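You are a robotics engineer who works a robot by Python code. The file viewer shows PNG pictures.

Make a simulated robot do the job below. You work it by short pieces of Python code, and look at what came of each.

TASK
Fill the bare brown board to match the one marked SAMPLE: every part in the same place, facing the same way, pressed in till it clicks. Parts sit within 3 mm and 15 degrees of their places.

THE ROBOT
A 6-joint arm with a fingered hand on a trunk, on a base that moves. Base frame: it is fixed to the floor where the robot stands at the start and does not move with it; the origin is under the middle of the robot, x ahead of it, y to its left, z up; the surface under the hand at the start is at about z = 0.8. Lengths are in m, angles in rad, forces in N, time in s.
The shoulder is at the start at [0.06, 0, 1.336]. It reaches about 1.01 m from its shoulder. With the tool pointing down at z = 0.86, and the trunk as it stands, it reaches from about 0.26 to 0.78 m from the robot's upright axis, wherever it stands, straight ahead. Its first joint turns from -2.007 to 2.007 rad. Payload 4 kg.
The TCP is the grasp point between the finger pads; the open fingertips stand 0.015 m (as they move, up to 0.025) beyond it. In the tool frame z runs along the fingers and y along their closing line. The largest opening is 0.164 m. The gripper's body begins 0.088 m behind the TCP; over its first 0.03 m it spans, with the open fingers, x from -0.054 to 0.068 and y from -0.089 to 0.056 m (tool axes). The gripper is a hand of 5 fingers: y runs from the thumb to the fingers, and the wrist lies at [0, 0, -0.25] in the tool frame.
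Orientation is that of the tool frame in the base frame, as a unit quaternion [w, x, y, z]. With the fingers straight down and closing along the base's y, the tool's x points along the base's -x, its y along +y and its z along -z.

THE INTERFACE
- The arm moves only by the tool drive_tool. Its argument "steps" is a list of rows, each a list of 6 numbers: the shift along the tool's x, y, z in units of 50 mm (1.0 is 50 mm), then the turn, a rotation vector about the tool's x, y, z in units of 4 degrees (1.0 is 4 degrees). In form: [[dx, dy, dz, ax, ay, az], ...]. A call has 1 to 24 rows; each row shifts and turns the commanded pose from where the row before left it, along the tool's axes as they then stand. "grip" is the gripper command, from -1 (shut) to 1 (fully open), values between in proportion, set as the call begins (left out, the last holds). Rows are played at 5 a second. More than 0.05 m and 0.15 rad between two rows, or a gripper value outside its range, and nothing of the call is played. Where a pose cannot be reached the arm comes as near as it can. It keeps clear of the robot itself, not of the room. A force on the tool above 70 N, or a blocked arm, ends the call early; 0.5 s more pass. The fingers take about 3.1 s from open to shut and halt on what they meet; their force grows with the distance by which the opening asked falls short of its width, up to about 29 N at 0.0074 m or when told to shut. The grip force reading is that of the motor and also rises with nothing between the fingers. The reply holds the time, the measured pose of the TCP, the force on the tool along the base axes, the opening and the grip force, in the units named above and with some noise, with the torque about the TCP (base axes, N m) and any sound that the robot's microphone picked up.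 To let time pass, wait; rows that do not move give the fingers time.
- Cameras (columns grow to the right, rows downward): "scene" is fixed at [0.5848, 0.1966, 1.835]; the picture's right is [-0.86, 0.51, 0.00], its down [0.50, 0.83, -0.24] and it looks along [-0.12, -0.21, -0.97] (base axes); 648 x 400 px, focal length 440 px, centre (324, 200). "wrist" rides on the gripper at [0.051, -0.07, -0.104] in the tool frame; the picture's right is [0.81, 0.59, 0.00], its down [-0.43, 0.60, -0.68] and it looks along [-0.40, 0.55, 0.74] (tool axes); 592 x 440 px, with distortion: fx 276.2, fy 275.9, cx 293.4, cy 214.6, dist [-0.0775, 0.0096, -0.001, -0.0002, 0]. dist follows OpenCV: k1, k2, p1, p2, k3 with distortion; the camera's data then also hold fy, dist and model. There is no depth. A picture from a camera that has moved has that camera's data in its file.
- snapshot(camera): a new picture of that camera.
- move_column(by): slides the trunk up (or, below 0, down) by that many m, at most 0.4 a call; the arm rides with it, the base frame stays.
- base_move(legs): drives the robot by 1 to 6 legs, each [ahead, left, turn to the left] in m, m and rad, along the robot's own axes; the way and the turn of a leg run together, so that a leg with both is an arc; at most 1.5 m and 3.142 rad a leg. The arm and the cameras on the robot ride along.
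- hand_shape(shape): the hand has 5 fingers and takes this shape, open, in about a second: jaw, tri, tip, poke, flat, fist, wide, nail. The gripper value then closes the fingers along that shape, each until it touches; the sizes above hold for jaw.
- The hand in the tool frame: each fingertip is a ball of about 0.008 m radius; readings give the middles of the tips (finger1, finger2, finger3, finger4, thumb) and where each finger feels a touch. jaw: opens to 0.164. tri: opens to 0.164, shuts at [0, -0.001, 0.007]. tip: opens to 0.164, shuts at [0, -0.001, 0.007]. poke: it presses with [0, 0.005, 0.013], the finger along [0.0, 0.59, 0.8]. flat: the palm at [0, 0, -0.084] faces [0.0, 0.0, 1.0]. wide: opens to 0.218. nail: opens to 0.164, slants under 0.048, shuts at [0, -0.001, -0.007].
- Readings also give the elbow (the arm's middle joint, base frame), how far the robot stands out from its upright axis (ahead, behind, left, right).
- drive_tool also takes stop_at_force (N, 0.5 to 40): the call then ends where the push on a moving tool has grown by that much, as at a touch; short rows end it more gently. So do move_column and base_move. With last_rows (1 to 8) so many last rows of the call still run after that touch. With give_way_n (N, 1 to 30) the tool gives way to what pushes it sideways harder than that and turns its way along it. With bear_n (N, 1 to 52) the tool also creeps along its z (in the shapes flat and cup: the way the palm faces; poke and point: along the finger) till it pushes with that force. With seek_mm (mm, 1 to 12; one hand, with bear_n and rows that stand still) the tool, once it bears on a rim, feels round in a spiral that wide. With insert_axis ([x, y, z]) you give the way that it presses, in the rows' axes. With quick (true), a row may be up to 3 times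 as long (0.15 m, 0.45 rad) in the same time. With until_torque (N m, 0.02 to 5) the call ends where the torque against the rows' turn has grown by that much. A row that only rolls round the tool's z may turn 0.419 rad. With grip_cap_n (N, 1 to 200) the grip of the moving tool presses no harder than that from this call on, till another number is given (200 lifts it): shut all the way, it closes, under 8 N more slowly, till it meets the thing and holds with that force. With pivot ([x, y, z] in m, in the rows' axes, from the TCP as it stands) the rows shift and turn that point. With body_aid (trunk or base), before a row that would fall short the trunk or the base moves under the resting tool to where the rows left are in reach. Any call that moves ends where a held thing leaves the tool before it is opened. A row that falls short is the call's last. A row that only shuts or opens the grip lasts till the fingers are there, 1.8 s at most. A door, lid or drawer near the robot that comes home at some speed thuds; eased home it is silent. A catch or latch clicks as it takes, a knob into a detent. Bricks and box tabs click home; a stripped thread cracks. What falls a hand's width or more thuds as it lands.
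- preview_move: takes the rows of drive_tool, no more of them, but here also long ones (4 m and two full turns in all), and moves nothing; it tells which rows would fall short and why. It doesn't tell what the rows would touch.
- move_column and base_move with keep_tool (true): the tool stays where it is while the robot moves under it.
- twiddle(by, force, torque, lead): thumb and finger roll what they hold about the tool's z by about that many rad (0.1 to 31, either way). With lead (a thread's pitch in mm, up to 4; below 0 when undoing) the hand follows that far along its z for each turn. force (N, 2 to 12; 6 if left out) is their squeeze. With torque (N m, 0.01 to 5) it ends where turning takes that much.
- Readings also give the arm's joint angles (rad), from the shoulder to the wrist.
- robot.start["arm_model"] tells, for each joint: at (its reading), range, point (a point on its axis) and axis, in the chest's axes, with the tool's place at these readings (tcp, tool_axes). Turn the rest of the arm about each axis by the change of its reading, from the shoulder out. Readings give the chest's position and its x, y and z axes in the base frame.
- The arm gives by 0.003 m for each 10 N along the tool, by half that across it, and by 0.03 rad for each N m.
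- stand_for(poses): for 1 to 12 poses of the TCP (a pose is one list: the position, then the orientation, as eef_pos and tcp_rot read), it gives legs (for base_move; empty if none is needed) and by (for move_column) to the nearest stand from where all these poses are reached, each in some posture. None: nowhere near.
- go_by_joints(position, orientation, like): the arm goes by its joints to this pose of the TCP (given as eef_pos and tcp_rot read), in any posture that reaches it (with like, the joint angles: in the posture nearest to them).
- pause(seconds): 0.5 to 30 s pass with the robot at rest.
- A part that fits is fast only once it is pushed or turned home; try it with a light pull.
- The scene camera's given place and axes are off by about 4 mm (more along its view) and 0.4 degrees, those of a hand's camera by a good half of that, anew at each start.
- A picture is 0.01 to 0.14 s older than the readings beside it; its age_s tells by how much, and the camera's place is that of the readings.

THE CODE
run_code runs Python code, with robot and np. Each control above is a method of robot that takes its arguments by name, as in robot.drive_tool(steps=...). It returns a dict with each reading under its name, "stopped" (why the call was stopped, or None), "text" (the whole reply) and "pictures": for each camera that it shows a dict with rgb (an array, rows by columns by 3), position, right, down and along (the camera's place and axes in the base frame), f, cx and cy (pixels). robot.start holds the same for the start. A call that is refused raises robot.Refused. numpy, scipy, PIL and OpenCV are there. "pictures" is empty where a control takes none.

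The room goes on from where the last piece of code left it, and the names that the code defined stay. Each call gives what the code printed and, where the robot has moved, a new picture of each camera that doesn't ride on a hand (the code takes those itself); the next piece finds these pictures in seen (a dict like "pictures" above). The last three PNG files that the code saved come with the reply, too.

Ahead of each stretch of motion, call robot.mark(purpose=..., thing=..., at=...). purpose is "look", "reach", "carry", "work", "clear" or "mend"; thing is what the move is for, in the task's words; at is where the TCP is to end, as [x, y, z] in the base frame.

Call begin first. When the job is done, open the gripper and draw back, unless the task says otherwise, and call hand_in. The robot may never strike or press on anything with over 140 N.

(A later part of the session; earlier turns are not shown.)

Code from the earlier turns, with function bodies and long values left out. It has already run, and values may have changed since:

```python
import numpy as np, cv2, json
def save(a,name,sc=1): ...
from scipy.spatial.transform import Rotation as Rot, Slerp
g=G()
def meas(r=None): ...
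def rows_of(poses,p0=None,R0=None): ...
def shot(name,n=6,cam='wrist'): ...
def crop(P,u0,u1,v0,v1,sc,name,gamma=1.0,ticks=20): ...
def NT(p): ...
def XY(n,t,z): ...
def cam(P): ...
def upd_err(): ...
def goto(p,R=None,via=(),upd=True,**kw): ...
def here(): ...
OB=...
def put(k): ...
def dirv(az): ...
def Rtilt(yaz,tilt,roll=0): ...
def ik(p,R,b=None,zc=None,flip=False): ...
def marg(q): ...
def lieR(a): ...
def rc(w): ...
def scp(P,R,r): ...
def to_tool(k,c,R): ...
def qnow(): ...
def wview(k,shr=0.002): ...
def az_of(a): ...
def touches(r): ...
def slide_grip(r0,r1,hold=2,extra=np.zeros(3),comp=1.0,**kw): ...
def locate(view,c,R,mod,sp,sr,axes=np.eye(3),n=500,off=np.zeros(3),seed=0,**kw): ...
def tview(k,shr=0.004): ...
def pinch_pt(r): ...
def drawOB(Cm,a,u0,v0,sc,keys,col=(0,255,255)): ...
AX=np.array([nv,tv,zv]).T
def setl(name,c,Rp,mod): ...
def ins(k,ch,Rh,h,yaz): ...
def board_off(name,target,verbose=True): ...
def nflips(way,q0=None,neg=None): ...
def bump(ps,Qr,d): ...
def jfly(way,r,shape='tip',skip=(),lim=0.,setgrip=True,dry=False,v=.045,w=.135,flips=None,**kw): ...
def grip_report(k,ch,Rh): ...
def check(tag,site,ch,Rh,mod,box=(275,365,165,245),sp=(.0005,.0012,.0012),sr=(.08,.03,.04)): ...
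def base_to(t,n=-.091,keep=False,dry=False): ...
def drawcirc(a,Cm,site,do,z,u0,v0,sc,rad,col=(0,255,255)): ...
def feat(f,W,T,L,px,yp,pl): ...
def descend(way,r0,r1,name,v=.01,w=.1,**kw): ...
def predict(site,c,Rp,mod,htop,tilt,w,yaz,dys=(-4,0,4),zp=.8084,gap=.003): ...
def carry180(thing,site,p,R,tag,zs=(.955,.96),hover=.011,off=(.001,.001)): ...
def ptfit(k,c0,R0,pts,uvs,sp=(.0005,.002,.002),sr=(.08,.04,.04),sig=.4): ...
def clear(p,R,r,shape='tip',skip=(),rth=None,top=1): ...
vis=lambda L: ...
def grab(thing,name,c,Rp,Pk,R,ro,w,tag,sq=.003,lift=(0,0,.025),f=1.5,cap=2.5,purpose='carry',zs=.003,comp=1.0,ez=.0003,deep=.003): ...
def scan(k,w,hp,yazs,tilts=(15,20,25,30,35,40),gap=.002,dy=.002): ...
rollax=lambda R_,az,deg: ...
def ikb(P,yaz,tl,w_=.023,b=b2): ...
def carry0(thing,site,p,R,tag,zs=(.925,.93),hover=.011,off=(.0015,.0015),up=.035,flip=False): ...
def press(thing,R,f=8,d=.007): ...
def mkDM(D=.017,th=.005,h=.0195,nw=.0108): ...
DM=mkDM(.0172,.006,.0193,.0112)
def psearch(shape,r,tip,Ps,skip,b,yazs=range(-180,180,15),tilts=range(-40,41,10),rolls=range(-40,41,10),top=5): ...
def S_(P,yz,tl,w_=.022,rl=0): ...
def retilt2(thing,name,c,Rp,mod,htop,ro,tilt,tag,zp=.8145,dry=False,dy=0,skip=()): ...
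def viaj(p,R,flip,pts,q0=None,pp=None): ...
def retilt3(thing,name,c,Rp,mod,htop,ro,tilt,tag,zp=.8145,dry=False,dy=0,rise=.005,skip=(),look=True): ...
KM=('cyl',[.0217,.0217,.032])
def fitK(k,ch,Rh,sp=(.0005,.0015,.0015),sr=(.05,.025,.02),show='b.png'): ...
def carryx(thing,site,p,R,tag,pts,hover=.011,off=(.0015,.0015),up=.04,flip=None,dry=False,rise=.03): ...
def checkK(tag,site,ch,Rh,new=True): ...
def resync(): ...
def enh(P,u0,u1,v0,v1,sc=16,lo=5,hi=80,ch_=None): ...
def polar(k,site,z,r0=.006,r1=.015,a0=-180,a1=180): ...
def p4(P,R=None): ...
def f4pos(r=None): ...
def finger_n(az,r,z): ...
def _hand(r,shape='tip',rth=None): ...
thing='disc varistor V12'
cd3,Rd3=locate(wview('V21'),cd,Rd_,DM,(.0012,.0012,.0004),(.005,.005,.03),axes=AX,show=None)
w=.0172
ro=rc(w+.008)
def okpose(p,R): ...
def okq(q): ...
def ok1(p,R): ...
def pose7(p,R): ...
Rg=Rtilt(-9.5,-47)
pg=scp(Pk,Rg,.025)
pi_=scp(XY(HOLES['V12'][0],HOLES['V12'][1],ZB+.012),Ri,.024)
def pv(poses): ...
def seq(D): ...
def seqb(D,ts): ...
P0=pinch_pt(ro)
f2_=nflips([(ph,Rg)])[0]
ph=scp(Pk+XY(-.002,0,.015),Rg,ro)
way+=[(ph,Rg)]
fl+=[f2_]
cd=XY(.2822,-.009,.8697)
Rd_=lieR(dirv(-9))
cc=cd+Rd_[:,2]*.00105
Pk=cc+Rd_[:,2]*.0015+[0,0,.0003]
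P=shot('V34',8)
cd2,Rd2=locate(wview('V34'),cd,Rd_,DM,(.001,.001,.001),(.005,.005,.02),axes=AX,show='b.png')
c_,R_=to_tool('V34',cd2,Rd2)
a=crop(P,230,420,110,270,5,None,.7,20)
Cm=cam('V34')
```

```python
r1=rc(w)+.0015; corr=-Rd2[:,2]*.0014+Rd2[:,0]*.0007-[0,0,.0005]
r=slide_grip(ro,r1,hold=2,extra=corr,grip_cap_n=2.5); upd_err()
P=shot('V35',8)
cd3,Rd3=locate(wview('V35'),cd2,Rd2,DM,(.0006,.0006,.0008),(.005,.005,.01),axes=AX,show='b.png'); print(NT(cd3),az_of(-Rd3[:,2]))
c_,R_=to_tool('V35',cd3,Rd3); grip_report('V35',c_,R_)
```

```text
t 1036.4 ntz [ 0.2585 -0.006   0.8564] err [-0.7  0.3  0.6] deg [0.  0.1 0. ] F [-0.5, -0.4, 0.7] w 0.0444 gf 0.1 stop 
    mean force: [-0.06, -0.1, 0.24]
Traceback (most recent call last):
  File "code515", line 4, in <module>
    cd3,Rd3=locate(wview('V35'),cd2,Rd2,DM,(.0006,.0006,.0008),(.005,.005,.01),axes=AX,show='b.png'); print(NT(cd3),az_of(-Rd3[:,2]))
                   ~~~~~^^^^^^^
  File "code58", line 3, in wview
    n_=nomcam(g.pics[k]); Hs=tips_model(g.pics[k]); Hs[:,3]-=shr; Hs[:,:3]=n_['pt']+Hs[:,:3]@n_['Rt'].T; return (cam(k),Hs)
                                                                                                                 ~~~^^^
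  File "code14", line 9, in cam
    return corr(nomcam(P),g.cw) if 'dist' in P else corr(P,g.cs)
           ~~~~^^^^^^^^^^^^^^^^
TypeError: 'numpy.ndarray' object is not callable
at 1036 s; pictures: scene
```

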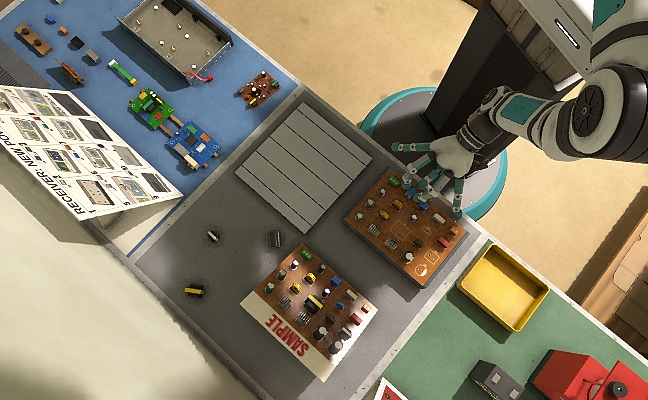

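```python
import linecache, dis, types
found=[]
for k_,v_ in list(linecache.cache.items()):
    if k_.startswith('code') and len(v_)>=3:
        s_=''.join(v_[2])
        if 'def corr(' in s_ and 'linecache' not in s_: found.append((int(k_[4:]),s_))
found.sort(); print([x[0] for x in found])
import ast
tree=ast.parse(found[-1][1]); node=[n_ for n_ in tree.body if isinstance(n_,ast.FunctionDef) and n_.name=='corr'][-1]; txt=ast.get_source_segment(found[-1][1],node); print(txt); exec(txt,globals())
def gl(co):
    s={i.argval for i in dis.get_instructions(co) if i.opname=='LOAD_GLOBAL'}
    for c_ in co.co_consts:
        if isinstance(c_,types.CodeType): s|=gl(c_)
    return s
use={}
for n_,f_ in list(globals().items()):
    if isinstance(f_,types.FunctionType) and f_.__code__.co_filename.startswith('code'):
        for x in gl(f_.__code__):
            if x in globals() and not callable(globals()[x]) and not isinstance(globals()[x],types.ModuleType): use.setdefault(x,[]).append(n_)
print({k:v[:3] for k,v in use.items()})
```

```text
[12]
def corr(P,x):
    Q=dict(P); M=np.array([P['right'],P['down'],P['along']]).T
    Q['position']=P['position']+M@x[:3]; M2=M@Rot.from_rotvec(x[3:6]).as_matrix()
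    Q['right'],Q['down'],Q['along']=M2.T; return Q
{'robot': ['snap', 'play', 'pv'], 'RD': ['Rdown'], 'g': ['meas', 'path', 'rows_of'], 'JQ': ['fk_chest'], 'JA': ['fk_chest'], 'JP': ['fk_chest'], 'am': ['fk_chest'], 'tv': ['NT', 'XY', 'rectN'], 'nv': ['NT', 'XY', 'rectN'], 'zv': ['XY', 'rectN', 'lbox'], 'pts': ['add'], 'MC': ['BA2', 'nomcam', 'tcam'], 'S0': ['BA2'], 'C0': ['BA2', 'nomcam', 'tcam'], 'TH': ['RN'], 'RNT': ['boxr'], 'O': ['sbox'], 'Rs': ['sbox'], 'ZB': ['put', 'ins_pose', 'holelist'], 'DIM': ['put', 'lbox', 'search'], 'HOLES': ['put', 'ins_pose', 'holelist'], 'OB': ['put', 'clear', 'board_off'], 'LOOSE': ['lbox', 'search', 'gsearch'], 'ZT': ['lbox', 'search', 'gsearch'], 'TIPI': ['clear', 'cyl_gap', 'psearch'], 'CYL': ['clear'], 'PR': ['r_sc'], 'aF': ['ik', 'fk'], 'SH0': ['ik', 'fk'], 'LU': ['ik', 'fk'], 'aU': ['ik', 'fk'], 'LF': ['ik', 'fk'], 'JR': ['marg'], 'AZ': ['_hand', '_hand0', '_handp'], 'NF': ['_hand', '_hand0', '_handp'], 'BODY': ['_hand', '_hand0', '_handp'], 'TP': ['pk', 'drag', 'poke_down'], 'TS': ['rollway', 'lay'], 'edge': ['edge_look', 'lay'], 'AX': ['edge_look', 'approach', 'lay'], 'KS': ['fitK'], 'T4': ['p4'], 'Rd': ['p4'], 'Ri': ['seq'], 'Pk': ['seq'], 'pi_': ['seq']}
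at 1036 s; pictures: none, as the robot has not moved
```

```python
cd3,Rd3=locate(wview('V35'),cd2,Rd2,DM,(.0006,.0006,.0008),(.005,.005,.01),axes=AX,show='b.png'); print(NT(cd3),az_of(-Rd3[:,2]))
c_,R_=to_tool('V35',cd3,Rd3); grip_report('V35',c_,R_)
```

```text
coarse [0.1 0.1 0.5] [-0.1 -0.  -0.1] 21.1
fit d [ 0.1 -0.3 -0.2] rot [ 0. -0.  0.] sd [0.5 0.3 0.1] [0.3 0.3 0.6] n 28 rms 0.35 dims [17.2  6.  19.3]
[ 0.2824 -0.01    0.8691] -9.428600526906855
balls in part frame (mm) [[-17.4, 0.7, 3.7], [16.8, -0.1, 3.5]]
at 1036 s; pictures: b.png
```

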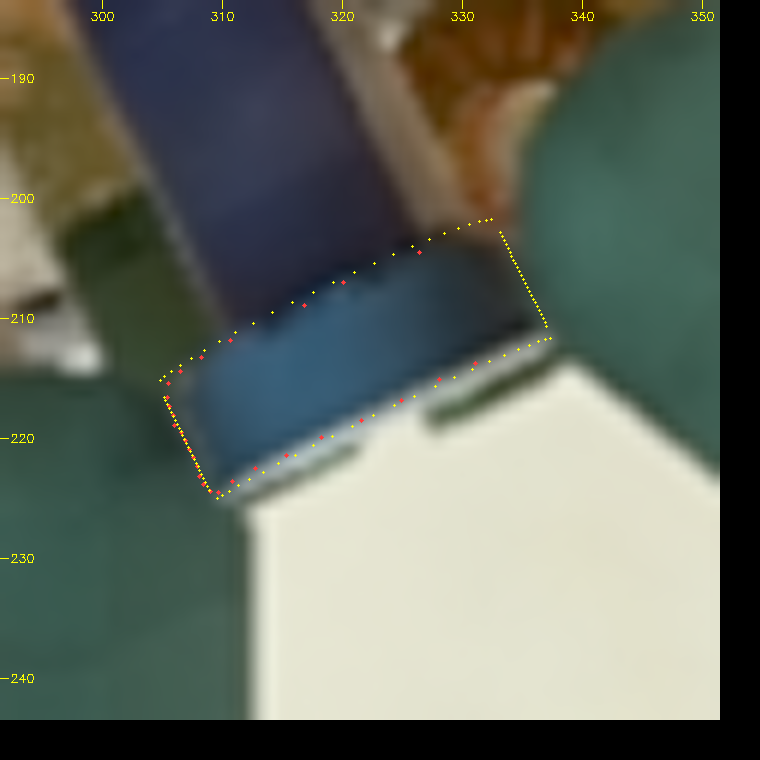

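```python
g.rl=.0247
r=slide_grip(r1,g.rl,hold=2,extra=-Rd3[:,2]*.0014,comp=.9); print(r['fingertips'][1:3])
P=shot('V36',8)
cd4,Rd4=locate(wview('V36'),cd3,Rd3,DM,(.0008,.0006,.0008),(.02,.02,.02),axes=AX,show='b.png'); print(NT(cd4),az_of(-Rd4[:,2]))
ch,Rh=to_tool('V36',cd4,Rd4); grip_report('V36',ch,Rh)
```

```text
t 1037.5 ntz [ 0.2619 -0.0064  0.8589] err [-0.6  0.1 -0.2] deg [0.  0.1 0. ] F [0.4, -0.1, 0.5] w 0.0336 gf 0.1 stop 
    mean force: [0.01, 0.22, 0.31]
    touch: [-, [0.0089, 0.0213, 0.0083], [-0.0091, 0.0208, 0.0088], -, -]
[[0.0153, 0.0202, 0.0071], [-0.0162, 0.0193, 0.007]]
coarse [0.6 0.4 0.3] [-0.9 -0.1  0.2] 20.1
fit d [ 0.  -0.2  0.3] rot [-2.   0.5  0. ] sd [0.6 0.4 0.2] [1.5 1.2 1.1] n 21 rms 0.54 dims [17.2  6.  19.3]
[ 0.2831 -0.0097  0.8697] -9.207880688552173
balls in part frame (mm) [[-15.1, 0.0, 2.5], [16.3, -2.3, 3.3]]
at 1037 s; pictures: scene, b.png
```

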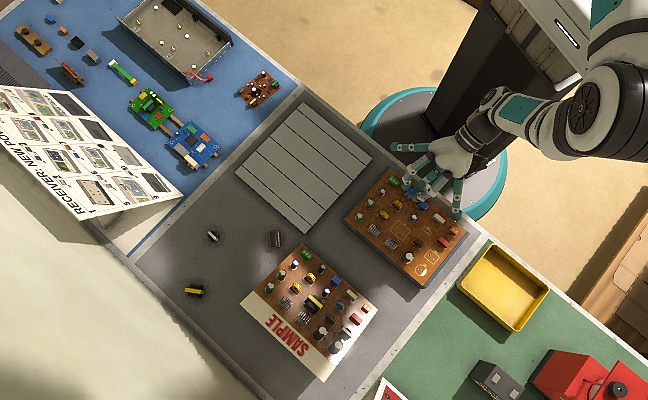

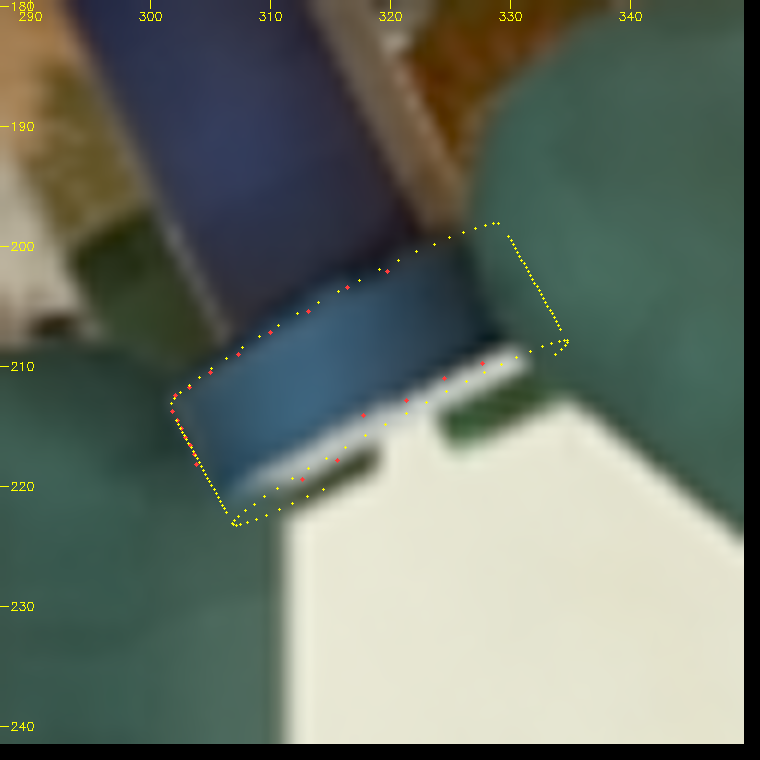

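```python
OB.pop('ldisc',None); upd_err(); robot.mark(purpose='carry',thing=thing,at=list(pi_))
r=goto(here()+XY(-.001,0,.016),Rg,via=[(here()+[0,0,.004],Rg)],v=.006); print(r['fingertips'][1:3])
P=shot('V37',8)
ch0,Rh0=to_tool('V36',cd3+(cd4-cd3)*.5,Rd3)
ch1,Rh1=locate(tview('V37',.002),ch0,Rh0,DM,(.0005,.001,.001),(.05,.02,.02),show='b.png'); print(ch1*1e3,np.degrees(Rot.from_matrix(Rh1@Rh0.T).as_rotvec()).round(1)); grip_report('V37',ch1,Rh1)
save(np.hstack([crop(g.pics[k],280,360,175,245,8,None,.7,10) for k in('V36','V37')]),'a.png')
```

```text
t 1039.0 ntz [ 0.2616 -0.0064  0.8738] err [ 0.7  0.2 -1.1] deg [0.  0.1 0. ] F [-0.3, 0.1, 0.0] w 0.0331 gf 0.1 stop 
    touch: [-, [0.0092, 0.0222, 0.0081], [-0.0087, 0.0207, 0.0078], -, -]
[[0.0151, 0.021, 0.0076], [-0.0152, 0.0204, 0.0069]]
coarse [0.5 0.5 0.9] [ 2.4  0.2 -0.7] 18.4
fit d [-0.2 -0.5  0.5] rot [0.2 0.6 0.7] sd [0.4 0.6 0.7] [2.3 1.2 1.2] n 24 rms 0.38 dims [17.2  6.  19.3]
[ 0.2622 22.0429  9.7349] [ 2.7  0.9 -0.1]
balls in part frame (mm) [[-14.9, 0.5, 2.1], [15.4, 0.7, 3.4]]
at 1039 s; pictures: scene, b.png, a.png
```

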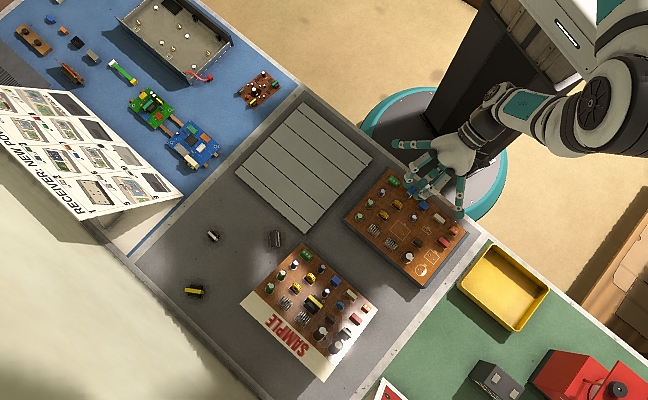

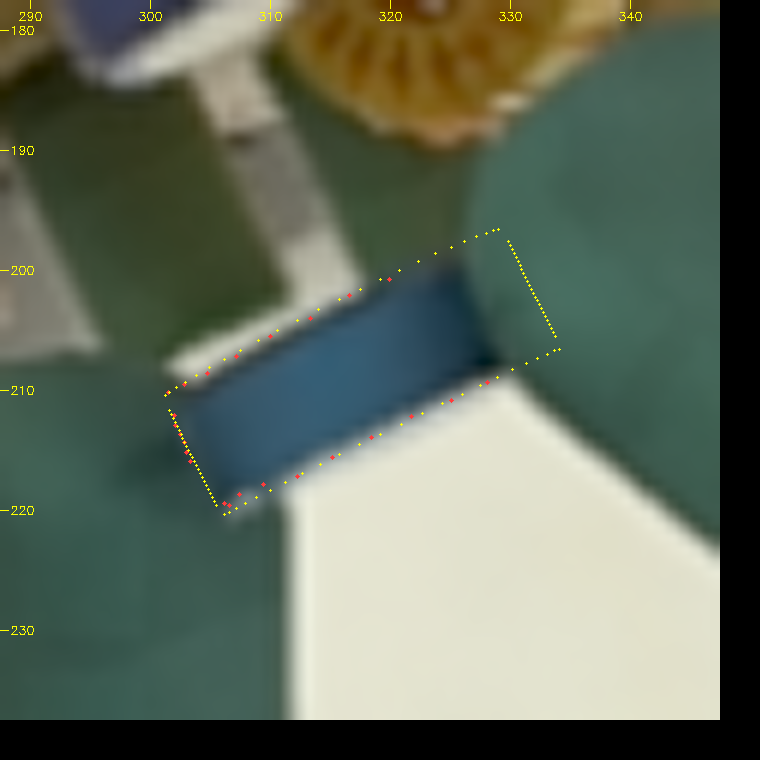

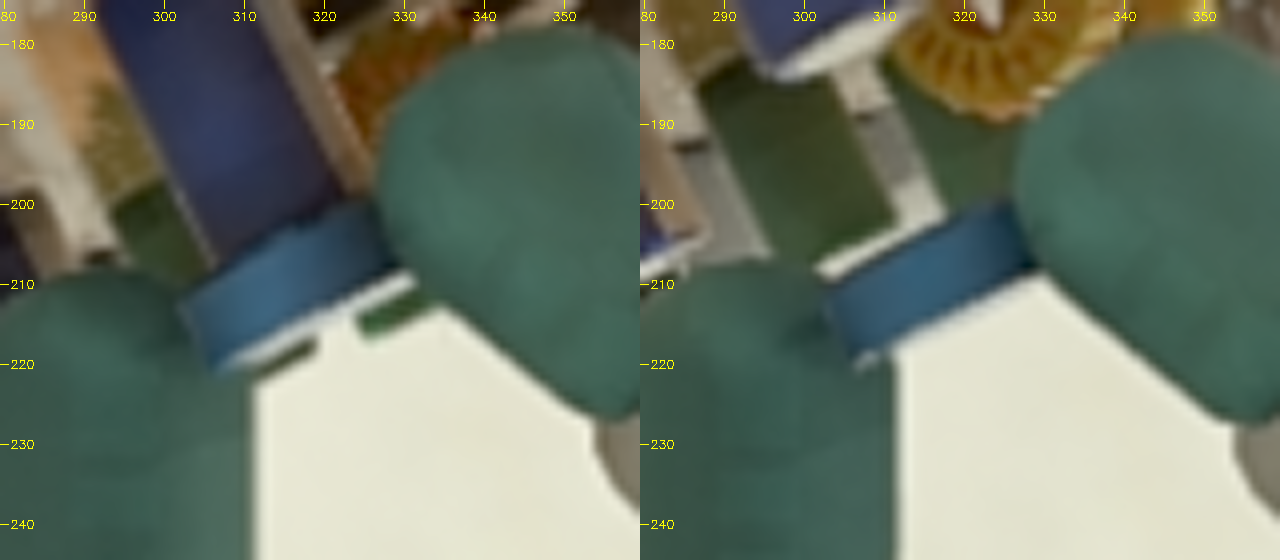

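```python
ch=ch1.copy(); Rh=Rot.from_rotvec([np.radians(2.0),0,0]).as_matrix()@Rh0; g.rf=g.rl
ps,R=ins('V12',ch,Rh,.0193,0); PP=ps+R@[0,.809*g.rf,.007]
print([clear(scp(PP,R,r_),R,r_,top=3) for r_ in(.026,.0295)],[ik(ps,R,flip=f).round(2) for f in(False,True)])
o=XY(.0012,.002,0)
way,fl=viaj(ps+o+[0,0,.035],R,False,[(.1,XY(.279,-.007,.908)),(.4,XY(.29,.02,.912)),(.75,XY(.31,.055,.905))])
way+=[(ps+o+[0,0,.035],R),(ps+o+[0,0,.016],R)]; fl+=[False,False]
ps_=jfly(way,.026,flips=fl,w=.14,setgrip=False,dry=True,lim=2); print(g.Qr.round(2)[::3])
if 'every row is in reach' in robot.preview_move(steps=rows_of(ps_[:24]))['text']:
    r=jfly(way,.026,flips=fl,w=.14,setgrip=False,lim=2); print(r['fingertips'][1:3])
    c3,R3,do=check('V38','V12',ch,Rh,DM,sp=(.0004,.0008,.0008),sr=(.05,.015,.015)); print(NT(do)*1e3)
```

```text
ins yaz -0.3 tilt 41.1 roll -0.1 pinch h 13.1
[[(3.2, 'bC11', 'f2'), (6.0, 'bD7', 'f2'), (6.0, 'holder', 'f2')], [(2.0, 'bC11', 'f2'), (6.0, 'holder', 'f2'), (6.1, 'bC13', 'f3')]] [array([-0.57,  1.47,  0.  ,  1.25,  0.19,  1.13,  0.12]), array([-0.57,  1.47,  0.  ,  1.25, -2.95, -1.13, -3.02])]
clearance 7.3 ('bC11', 'f2') 13 / 14
every row is in reach
fingertips at the last pose, as now bent (base frame): [[0.224, 0.262, 0.923], [0.283, 0.182, 0.875], [0.292, 0.153, 0.875], [0.291, 0.051, 0.925], [0.255, 0.157, 0.905]] 14
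[[-0.89  1.43  0.    2.25  0.54 -1.19  0.38]
 [-0.76  1.11  0.    2.3   0.45 -0.63  0.32]
 [-0.62  1.02  0.    2.12  0.36  0.01  0.25]
 [-0.57  1.14  0.    1.77  0.27  0.62  0.18]
 [-0.57  1.38  0.    1.32  0.19  1.14  0.12]]
clearance 7.3 ('bC11', 'f2') 13 / 14
t 1042.4 ntz [0.3118 0.0723 0.8932] err [-1.2 -0.6  0.7] deg [0.2 0.  0.3] F [-0.4, -0.5, -0.1] w 0.0334 gf 0.2 stop 
    touch: [-, [0.0094, 0.0206, 0.0086], [-0.0094, 0.0209, 0.0086], -, -]
[[0.015, 0.0206, 0.0068], [-0.0137, 0.0205, 0.0062]]
coarse [0.3 0.5 0.3] [-0.  -0.4 -0.5] 21.6
fit d [ 0.1 -0.1 -0.1] rot [1.3 0.2 0.3] sd [0.3 0.5 0.5] [2.5 0.8 0.8] n 30 rms 0.57 dims [17.2  6.  19.3]
balls in part frame (mm) [[-14.4, 0.8, 3.6], [14.3, 0.8, 4.2]]
base [-0.3 -0.7 16.3] pins [-0.4 -0.7 12.3] lean n,t [ 1.3 -0.3] yaw 0.5
[0.0473 3.0894 0.    ]
at 1042 s; pictures: scene, b.png, a.png
```

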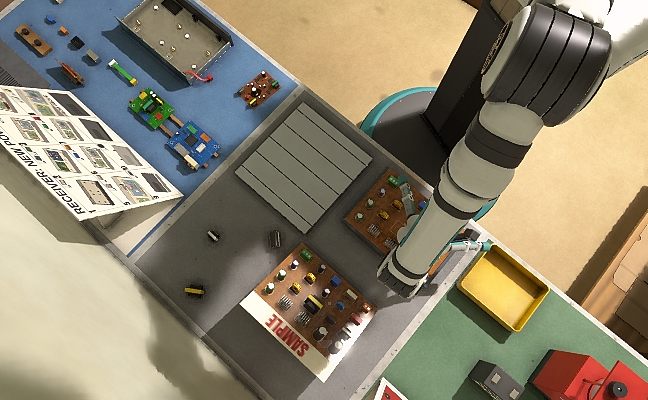

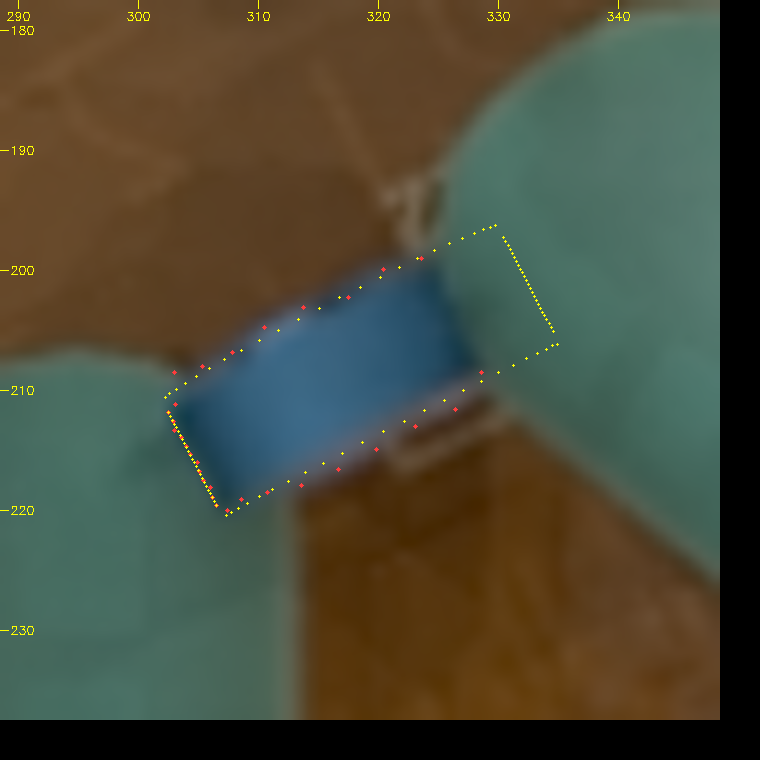

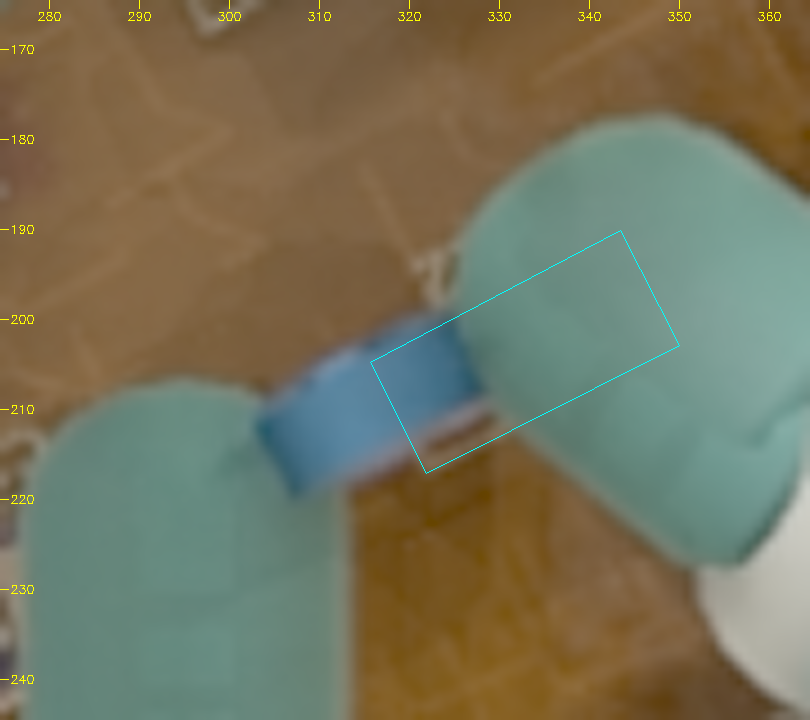

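```python
ch=c3.copy(); Rh=Rot.from_matrix([R3,Rh]).mean().as_matrix(); ps,R=ins('V12',ch,Rh,.0193,0); ps=ps+do
robot.mark(purpose='work',thing=thing,at=list(ps))
r=goto(ps-[0,0,.001],R,via=[(ps+[0,0,.011],R),(ps+[0,0,.008],R)],v=.002,w=.02,stop_at_force=2,upd=False); g.R=R
print('vs seat',(NT(meas()[0]-ps)*1e3).round(1),r['fingertips'][1:3])
c3,R3,do=check('V39','V12',ch,Rh,DM,sp=(.0004,.0008,.0008),sr=(.05,.015,.015)); print(NT(do)*1e3)
```

```text
ins yaz -0.5 tilt 40.5 roll -0.1 pinch h 13.5
t 1045.1 ntz [0.3141 0.073  0.8774] err [2.5 0.4 1.6] deg [0.1 0.1 0.4] F [-0.7, -1.0, 0.6] w 0.033 gf 0.1 stop 
    touch: [-, [0.0085, 0.0213, 0.0086], [-0.0089, 0.0197, 0.008], -, -]
    heard: snap
vs seat [ 2.5 -0.3  0.6] [[0.0156, 0.0191, 0.0078], [-0.0139, 0.0183, 0.0066]]
coarse [-0.3  0.2 -0. ] [-3.  0.  0.] 21.3
fit d [ 0.1 -0.4  0.2] rot [0.8 0.4 0.4] sd [0.3 0.5 0.6] [2.4 0.9 0.9] n 29 rms 0.51 dims [17.2  6.  19.3]
balls in part frame (mm) [[-15.2, -0.8, 3.8], [14.3, -0.4, 5.3]]
base [1.1 0.4 0.7] pins [ 1.2  0.4 -3.3] lean n,t [-2.3 -0.1] yaw -0.3
[1.6165 2.3661 0.    ]
at 1045 s; pictures: scene, b.png, a.png
```

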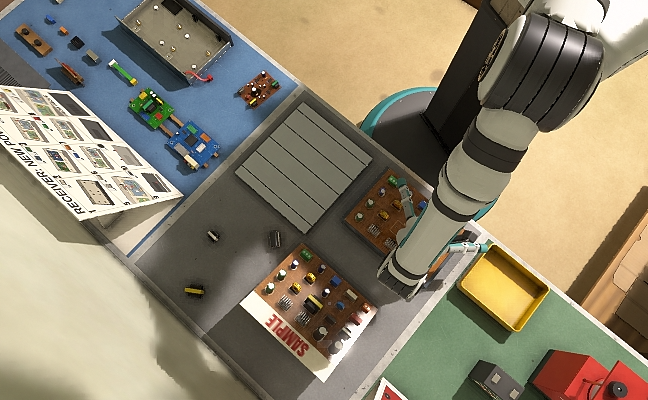

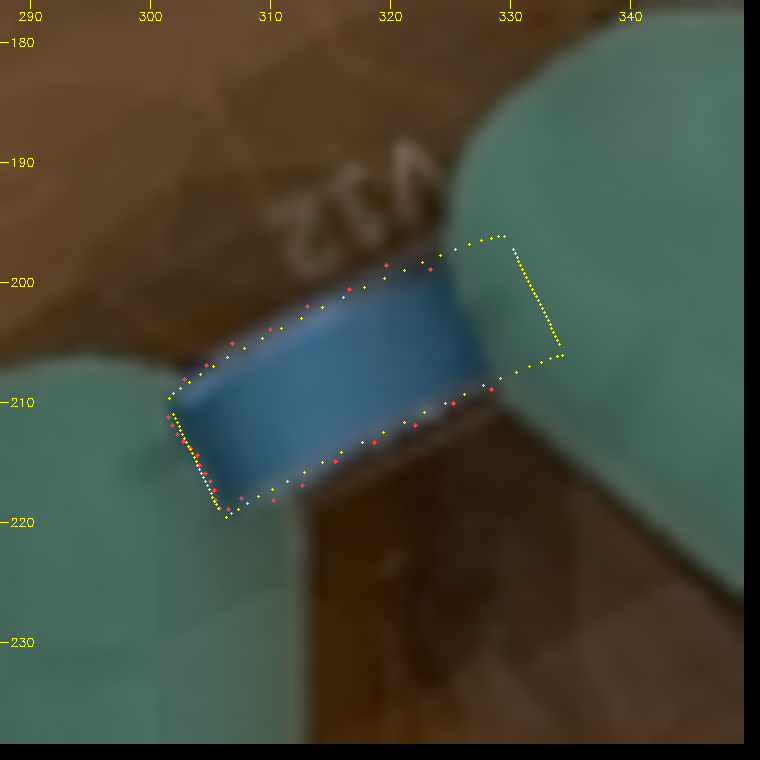

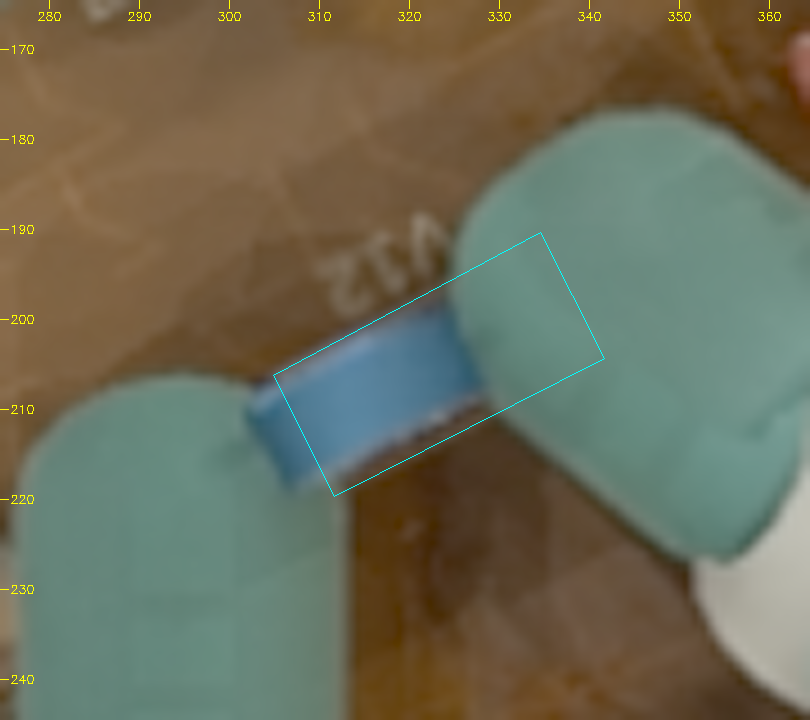

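```python
robot.mark(purpose='clear',thing=thing,at=list(here()+[0,0,.04]))
r=slide_grip(g.rf,.0298,hold=3,comp=.9); print(r['fingertips'][1:3],'pop' in r['text']); upd_err()
if not touches(r):
    r=goto(here()+XY(0,0,.04),g.R,via=[(here()+XY(0,0,.008),g.R)],v=.008); print('pop' in r['text']); put('V12')
P=shot('V40',6); save(crop(P,220,420,110,280,5,None,.6,20),'a.png')
```

```text
t 1046.4 ntz [0.3111 0.0743 0.8784] err [1.9 1.6 0.2] deg [0.2 0.  0.3] F [-0.3, 0.2, -0.3] w 0.0445 gf 0.1 stop 
    mean force: [-0.4, -0.01, 0.49]
[[0.0172, 0.0266, 0.0072], [-0.0183, 0.0249, 0.0072]] False
t 1048.3 ntz [0.312  0.0728 0.9179] err [ 1.3 -1.1 -0.5] deg [0.2 0.  0.3] F [-0.3, -0.3, 0.4] w 0.0434 gf 0.0 stop 
False
at 1048 s; pictures: scene, a.png
```

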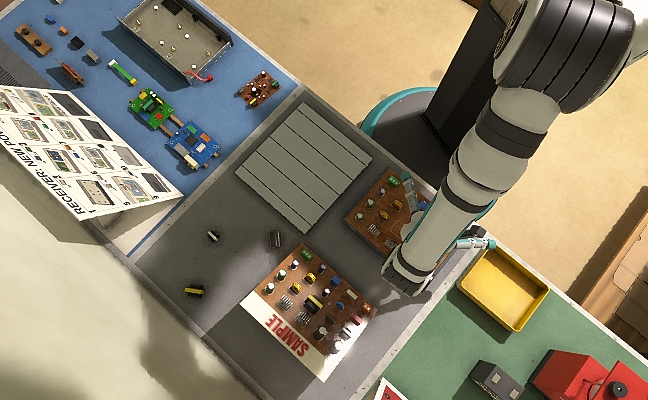

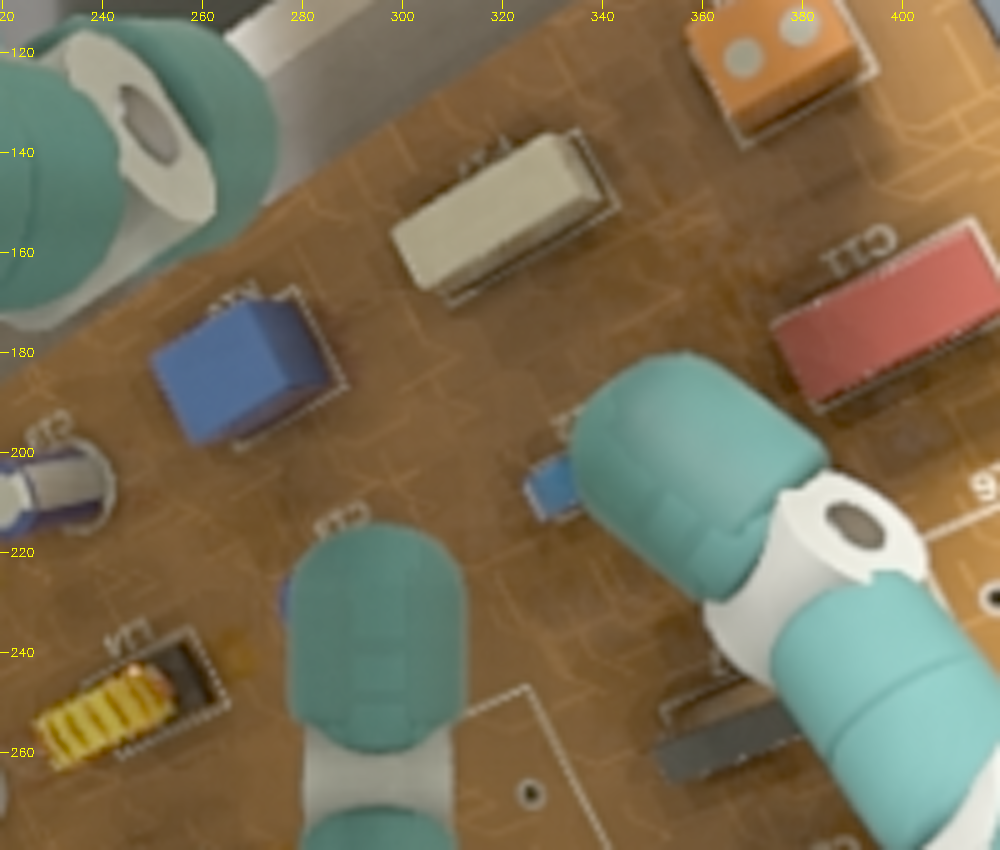

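```python
cells=sorted([(int(k_[4:]),''.join(v_[2])) for k_,v_ in linecache.cache.items() if k_.startswith('code') and len(v_)>=3])
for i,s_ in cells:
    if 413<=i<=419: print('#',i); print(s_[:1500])
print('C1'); scan('C1',.0217,.025,(165,172,180,188,195),tilts=(20,27,35,45),gap=.0012,dy=0)
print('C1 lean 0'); scan('C1',.0217,.025,(-10,0,10),tilts=(20,27,35,45),gap=.0012,dy=0)
```

```text
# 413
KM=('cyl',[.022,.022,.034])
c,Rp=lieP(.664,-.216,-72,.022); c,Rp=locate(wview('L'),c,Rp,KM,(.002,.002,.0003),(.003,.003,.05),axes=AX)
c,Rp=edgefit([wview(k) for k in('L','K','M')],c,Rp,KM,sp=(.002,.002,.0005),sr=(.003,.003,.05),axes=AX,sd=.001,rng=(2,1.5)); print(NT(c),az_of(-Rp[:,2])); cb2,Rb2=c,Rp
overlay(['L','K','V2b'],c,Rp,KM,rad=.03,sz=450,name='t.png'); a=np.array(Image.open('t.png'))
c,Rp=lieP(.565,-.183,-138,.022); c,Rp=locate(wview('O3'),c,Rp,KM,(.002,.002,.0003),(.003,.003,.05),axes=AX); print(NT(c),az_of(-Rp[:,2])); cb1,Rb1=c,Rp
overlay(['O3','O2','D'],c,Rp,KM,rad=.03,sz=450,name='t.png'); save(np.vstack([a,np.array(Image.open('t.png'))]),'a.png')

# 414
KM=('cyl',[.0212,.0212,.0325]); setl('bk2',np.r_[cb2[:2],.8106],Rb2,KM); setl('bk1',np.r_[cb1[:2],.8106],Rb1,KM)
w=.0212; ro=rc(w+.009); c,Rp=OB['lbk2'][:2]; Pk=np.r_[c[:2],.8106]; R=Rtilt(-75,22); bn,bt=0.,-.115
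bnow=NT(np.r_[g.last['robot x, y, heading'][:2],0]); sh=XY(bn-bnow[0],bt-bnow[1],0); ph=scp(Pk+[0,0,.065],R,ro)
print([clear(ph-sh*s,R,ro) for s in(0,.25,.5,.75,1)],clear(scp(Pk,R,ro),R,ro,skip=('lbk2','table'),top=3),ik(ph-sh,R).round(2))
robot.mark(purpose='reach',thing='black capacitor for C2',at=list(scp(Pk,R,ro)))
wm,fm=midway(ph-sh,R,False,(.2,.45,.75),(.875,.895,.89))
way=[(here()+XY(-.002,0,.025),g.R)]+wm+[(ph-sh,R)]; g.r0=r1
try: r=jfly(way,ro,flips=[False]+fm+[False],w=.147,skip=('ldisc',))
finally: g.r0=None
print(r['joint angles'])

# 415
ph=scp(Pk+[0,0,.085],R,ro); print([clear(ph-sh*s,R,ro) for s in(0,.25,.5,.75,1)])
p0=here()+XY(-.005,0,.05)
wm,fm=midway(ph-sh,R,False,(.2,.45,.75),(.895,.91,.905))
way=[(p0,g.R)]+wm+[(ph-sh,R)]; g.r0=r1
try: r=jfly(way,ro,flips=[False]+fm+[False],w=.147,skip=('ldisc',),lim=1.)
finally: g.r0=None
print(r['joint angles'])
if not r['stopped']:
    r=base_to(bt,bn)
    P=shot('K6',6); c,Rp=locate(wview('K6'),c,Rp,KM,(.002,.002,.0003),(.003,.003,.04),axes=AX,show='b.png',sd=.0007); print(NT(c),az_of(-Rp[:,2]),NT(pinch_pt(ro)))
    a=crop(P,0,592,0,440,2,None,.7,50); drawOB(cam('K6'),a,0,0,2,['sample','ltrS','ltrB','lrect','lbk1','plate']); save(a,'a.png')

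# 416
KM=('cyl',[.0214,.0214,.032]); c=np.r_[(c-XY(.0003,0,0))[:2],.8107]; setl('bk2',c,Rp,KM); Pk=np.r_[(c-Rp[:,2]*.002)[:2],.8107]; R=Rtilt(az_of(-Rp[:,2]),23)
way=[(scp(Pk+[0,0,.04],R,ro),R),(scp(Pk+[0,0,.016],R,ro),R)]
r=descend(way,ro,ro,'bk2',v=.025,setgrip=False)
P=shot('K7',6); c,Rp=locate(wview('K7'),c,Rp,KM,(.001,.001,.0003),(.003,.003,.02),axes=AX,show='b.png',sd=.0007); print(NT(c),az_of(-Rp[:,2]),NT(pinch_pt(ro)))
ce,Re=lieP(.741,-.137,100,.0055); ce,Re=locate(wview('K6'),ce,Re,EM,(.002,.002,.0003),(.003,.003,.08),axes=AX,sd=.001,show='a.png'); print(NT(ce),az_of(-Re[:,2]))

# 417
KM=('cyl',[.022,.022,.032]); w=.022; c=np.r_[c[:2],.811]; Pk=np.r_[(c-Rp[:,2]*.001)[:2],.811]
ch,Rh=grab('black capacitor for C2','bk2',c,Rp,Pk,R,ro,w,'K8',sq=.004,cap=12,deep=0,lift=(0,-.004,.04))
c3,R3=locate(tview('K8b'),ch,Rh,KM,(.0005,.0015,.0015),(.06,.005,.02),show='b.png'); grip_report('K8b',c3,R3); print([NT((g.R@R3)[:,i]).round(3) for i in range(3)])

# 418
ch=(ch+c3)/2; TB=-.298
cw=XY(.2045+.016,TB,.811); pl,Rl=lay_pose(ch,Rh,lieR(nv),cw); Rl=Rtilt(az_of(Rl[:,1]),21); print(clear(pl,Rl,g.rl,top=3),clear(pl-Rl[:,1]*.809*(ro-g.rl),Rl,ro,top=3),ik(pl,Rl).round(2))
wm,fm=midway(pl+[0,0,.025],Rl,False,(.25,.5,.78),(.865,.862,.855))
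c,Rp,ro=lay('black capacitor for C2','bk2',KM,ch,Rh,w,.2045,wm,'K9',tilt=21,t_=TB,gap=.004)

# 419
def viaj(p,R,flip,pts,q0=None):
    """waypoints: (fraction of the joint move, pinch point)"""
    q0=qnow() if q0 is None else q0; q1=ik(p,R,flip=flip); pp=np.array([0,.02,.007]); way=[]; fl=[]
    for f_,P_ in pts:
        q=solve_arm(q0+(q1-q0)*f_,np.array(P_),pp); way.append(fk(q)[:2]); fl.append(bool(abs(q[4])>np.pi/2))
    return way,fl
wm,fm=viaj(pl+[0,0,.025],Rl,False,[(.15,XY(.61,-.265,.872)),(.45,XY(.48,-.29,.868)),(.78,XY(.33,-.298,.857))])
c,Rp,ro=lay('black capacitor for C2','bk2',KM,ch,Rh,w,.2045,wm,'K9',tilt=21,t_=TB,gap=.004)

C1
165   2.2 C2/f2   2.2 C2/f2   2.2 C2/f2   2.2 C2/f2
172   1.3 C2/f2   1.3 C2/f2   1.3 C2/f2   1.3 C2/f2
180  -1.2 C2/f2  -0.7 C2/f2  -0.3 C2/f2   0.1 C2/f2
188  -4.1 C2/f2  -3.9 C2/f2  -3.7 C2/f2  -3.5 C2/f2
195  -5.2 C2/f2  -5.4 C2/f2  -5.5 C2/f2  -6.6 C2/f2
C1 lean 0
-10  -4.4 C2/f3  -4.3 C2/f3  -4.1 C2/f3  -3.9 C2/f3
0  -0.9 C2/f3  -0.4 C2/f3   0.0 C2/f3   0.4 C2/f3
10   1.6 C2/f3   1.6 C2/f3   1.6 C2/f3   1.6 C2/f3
at 1048 s; pictures: none, as the robot has not moved
```

```python
thing='black capacitor for C1'; w=.0217; ro=rc(w+.008); c,Rp=OB['lbk1'][:2]; c=np.r_[c[:2],.8109]; setl('bk1',c,Rp,KM); Pk=c-Rp[:,2]*.001; az=az_of(-Rp[:,2]); print(az)
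for tl in(15,20,25,30,35):
    R_=Rtilt(az,tl); print(tl,[clear(scp(Pk+[0,0,dz],R_,ro),R_,ro,skip=('lbk1','table'),top=2) for dz in(0,.03,.06)],[(round(marg(ik(scp(Pk,R_,ro),R_,flip=f)),2)) for f in(False,True)],ik(scp(Pk,R_,ro),R_).round(2))
for ts in(-.30,-.353):
    for tl in(20,25,30):
        R_=Rtilt(0,tl); P_=XY(.2215,ts,.811); print('lay',ts,tl,clear(scp(P_,R_,ro),R_,ro,skip=('table',),top=2),ik(scp(P_,R_,ro),R_).round(2))
    R_=Rtilt(0,-63); print('edge',[ik(scp(XY(.2105,ts,.811),R_,ro),R_,flip=f).round(2) for f in(False,True)])
print(qnow().round(2))
```

```text
-133.31460663563544
15 [[(-5.5, 'sample', 'th'), (-4.6, 'stand2', 'th')], [(-5.7, 'sample', 'th'), (0.9, 'sC10', 'th')], [(8.8, 'sC10', 'th'), (14.3, 'sample', 'th')]] [np.float64(0.57), np.float64(0.17)] [-0.09  1.59  0.    0.92  0.45  0.53  1.73]
20 [[(-4.6, 'sample', 'th'), (-1.4, 'stand2', 'th')], [(-3.7, 'sample', 'th'), (4.4, 'sC10', 'th')], [(10.7, 'sC10', 'th'), (20.3, 'sample', 'th')]] [np.float64(0.63), np.float64(0.38)] [-0.06  1.58  0.    0.98  0.66  0.51  1.5 ]
25 [[(-4.5, 'sample', 'th'), (3.4, 'stand2', 'th')], [(1.3, 'sample', 'th'), (8.2, 'sC10', 'th')], [(14.3, 'sC10', 'th'), (25.7, 'sC5', 'th')]] [np.float64(0.67), np.float64(0.6)] [-0.03  1.57  0.    1.02  0.88  0.51  1.28]
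30 [[(-1.6, 'sample', 'th'), (8.8, 'stand2', 'th')], [(7.2, 'sample', 'th'), (13.0, 'sC10', 'th')], [(18.9, 'sC10', 'th'), (28.8, 'sC5', 'th')]] [np.float64(0.69), np.float64(0.69)] [0.   1.57 0.   1.04 1.06 0.54 1.07]
35 [[(2.2, 'sample', 'th'), (9.4, 'plate', 'f3')], [(13.2, 'sample', 'th'), (16.3, 'sC10', 'th')], [(24.3, 'sC10', 'th'), (32.9, 'sC5', 'th')]] [np.float64(0.7), np.float64(0.7)] [0.04 1.58 0.   1.05 1.22 0.6  0.91]
lay -0.3 20 [(14.5, 'plate', 'f2'), (98.0, 'pcb1p', 'f4')] [ 0.27  1.33  0.    1.76 -0.52  0.39 -0.07]
lay -0.3 25 [(11.9, 'plate', 'f3'), (96.2, 'pcb1p', 'f4')] [ 0.25  1.36  0.    1.69 -0.47  0.52 -0.1 ]
lay -0.3 30 [(9.5, 'plate', 'f2'), (94.2, 'pcb1p', 'f4')] [ 0.22  1.39  0.    1.62 -0.44  0.64 -0.12]
edge [array([ 1.13,  1.82,  0.  ,  1.67, -1.28, -1.17, -0.38]), array([1.13, 1.82, 0.  , 1.67, 1.86, 1.17, 2.76])]
lay -0.353 20 [(14.5, 'plate', 'f2'), (52.2, 'pcb1', 'f3')] [ 0.37  1.35  0.    1.67 -0.52  0.46 -0.19]
lay -0.353 25 [(11.9, 'plate', 'f2'), (50.7, 'pcb1', 'f3')] [ 0.34  1.38  0.    1.6  -0.49  0.58 -0.19]
lay -0.353 30 [(9.5, 'plate', 'f2'), (49.1, 'pcb1', 'f3')] [ 0.32  1.41  0.    1.52 -0.47  0.7  -0.19]
edge [array([ 1.15,  1.79,  0.  ,  1.57, -1.35, -1.14, -0.25]), array([1.15, 1.79, 0.  , 1.57, 1.79, 1.14, 2.89])]
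[-0.57  1.35  0.    1.37  0.19  1.12  0.12]
at 1048 s; pictures: none, as the robot has not moved
```

```python
Pk=c-Rp[:,2]*.002; R=Rtilt(az,39)
print([clear(scp(Pk+[0,0,dz],R,r_),R,r_,skip=('lbk1','table'),top=2) for dz in(0,.02) for r_ in(ro,.029)])
R_=Rtilt(0,39); print('lay',clear(scp(XY(.2225,-.34,.811),R_,ro),R_,ro,skip=('table',),top=2))
resync(); ph=scp(Pk+[0,0,.03],R,ro); robot.mark(purpose='reach',thing=thing,at=list(scp(Pk,R,ro)))
way,fl=viaj(ph+[0,0,.03],R,False,[(.1,XY(.33,.055,.94)),(.55,XY(.46,-.11,.945)),(.88,XY(.55,-.185,.905))]); way+=[(ph+[0,0,.03],R),(ph,R)]; fl+=[False,False]
g.r0=.0298
try: r=jfly(way,ro,flips=fl,w=.14,lim=5,v=.04)
finally: g.r0=None
print(r['joint angles'])
P=shot('B10',8); c,Rp=locate(wview('B10'),c,Rp,KM,(.002,.002,.0003),(.003,.003,.04),axes=AX,show='b.png'); print(NT(c),az_of(-Rp[:,2]),NT(pinch_pt(ro)))
a=crop(P,100,500,0,320,2.5,None,.7,20); drawOB(cam('B10'),a,100,0,2.5,['sample','plate']); save(a,'a.png')
```

```text
[[(4.7, 'sample', 'th'), (6.7, 'plate', 'f3')], [(5.0, 'plate', 'f3'), (15.1, 'sample', 'th')], [(11.5, 'sample', 'th'), (18.9, 'stand2', 'th')], [(16.6, 'sample', 'th'), (23.3, 'plate', 'f3')]]
lay [(4.2, 'plate', 'f2'), (58.0, 'pcb1', 'f3')]
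clearance 16.9 ('lbk1', 'f3') 18 / 19
t 1052.7 ntz [ 0.5785 -0.169   0.867 ] err [-1.2 -1.8  0.9] deg [-0.2 -0.1 -0.4] F [0.7, 0.2, 0.2] w 0.0615 gf 0.0 stop 
[0.065, 1.485, 0.0, 1.199, 1.353, 0.637, 0.752]
coarse [-0.8  0.5  0. ] [0.  0.1 1.6] 17.5
fit d [ 0.3 -0.4  0.1] rot [ 0.  -0.  -1.1] sd [0.1 0.2 0.3] [0.2 0.2 0.8] n 32 rms 0.54 dims [21.7 21.7 32. ]
[ 0.5673 -0.1807  0.811 ] -132.82010845739282 [ 0.5648 -0.1836  0.8418]
at 1053 s; pictures: scene, b.png, a.png
```

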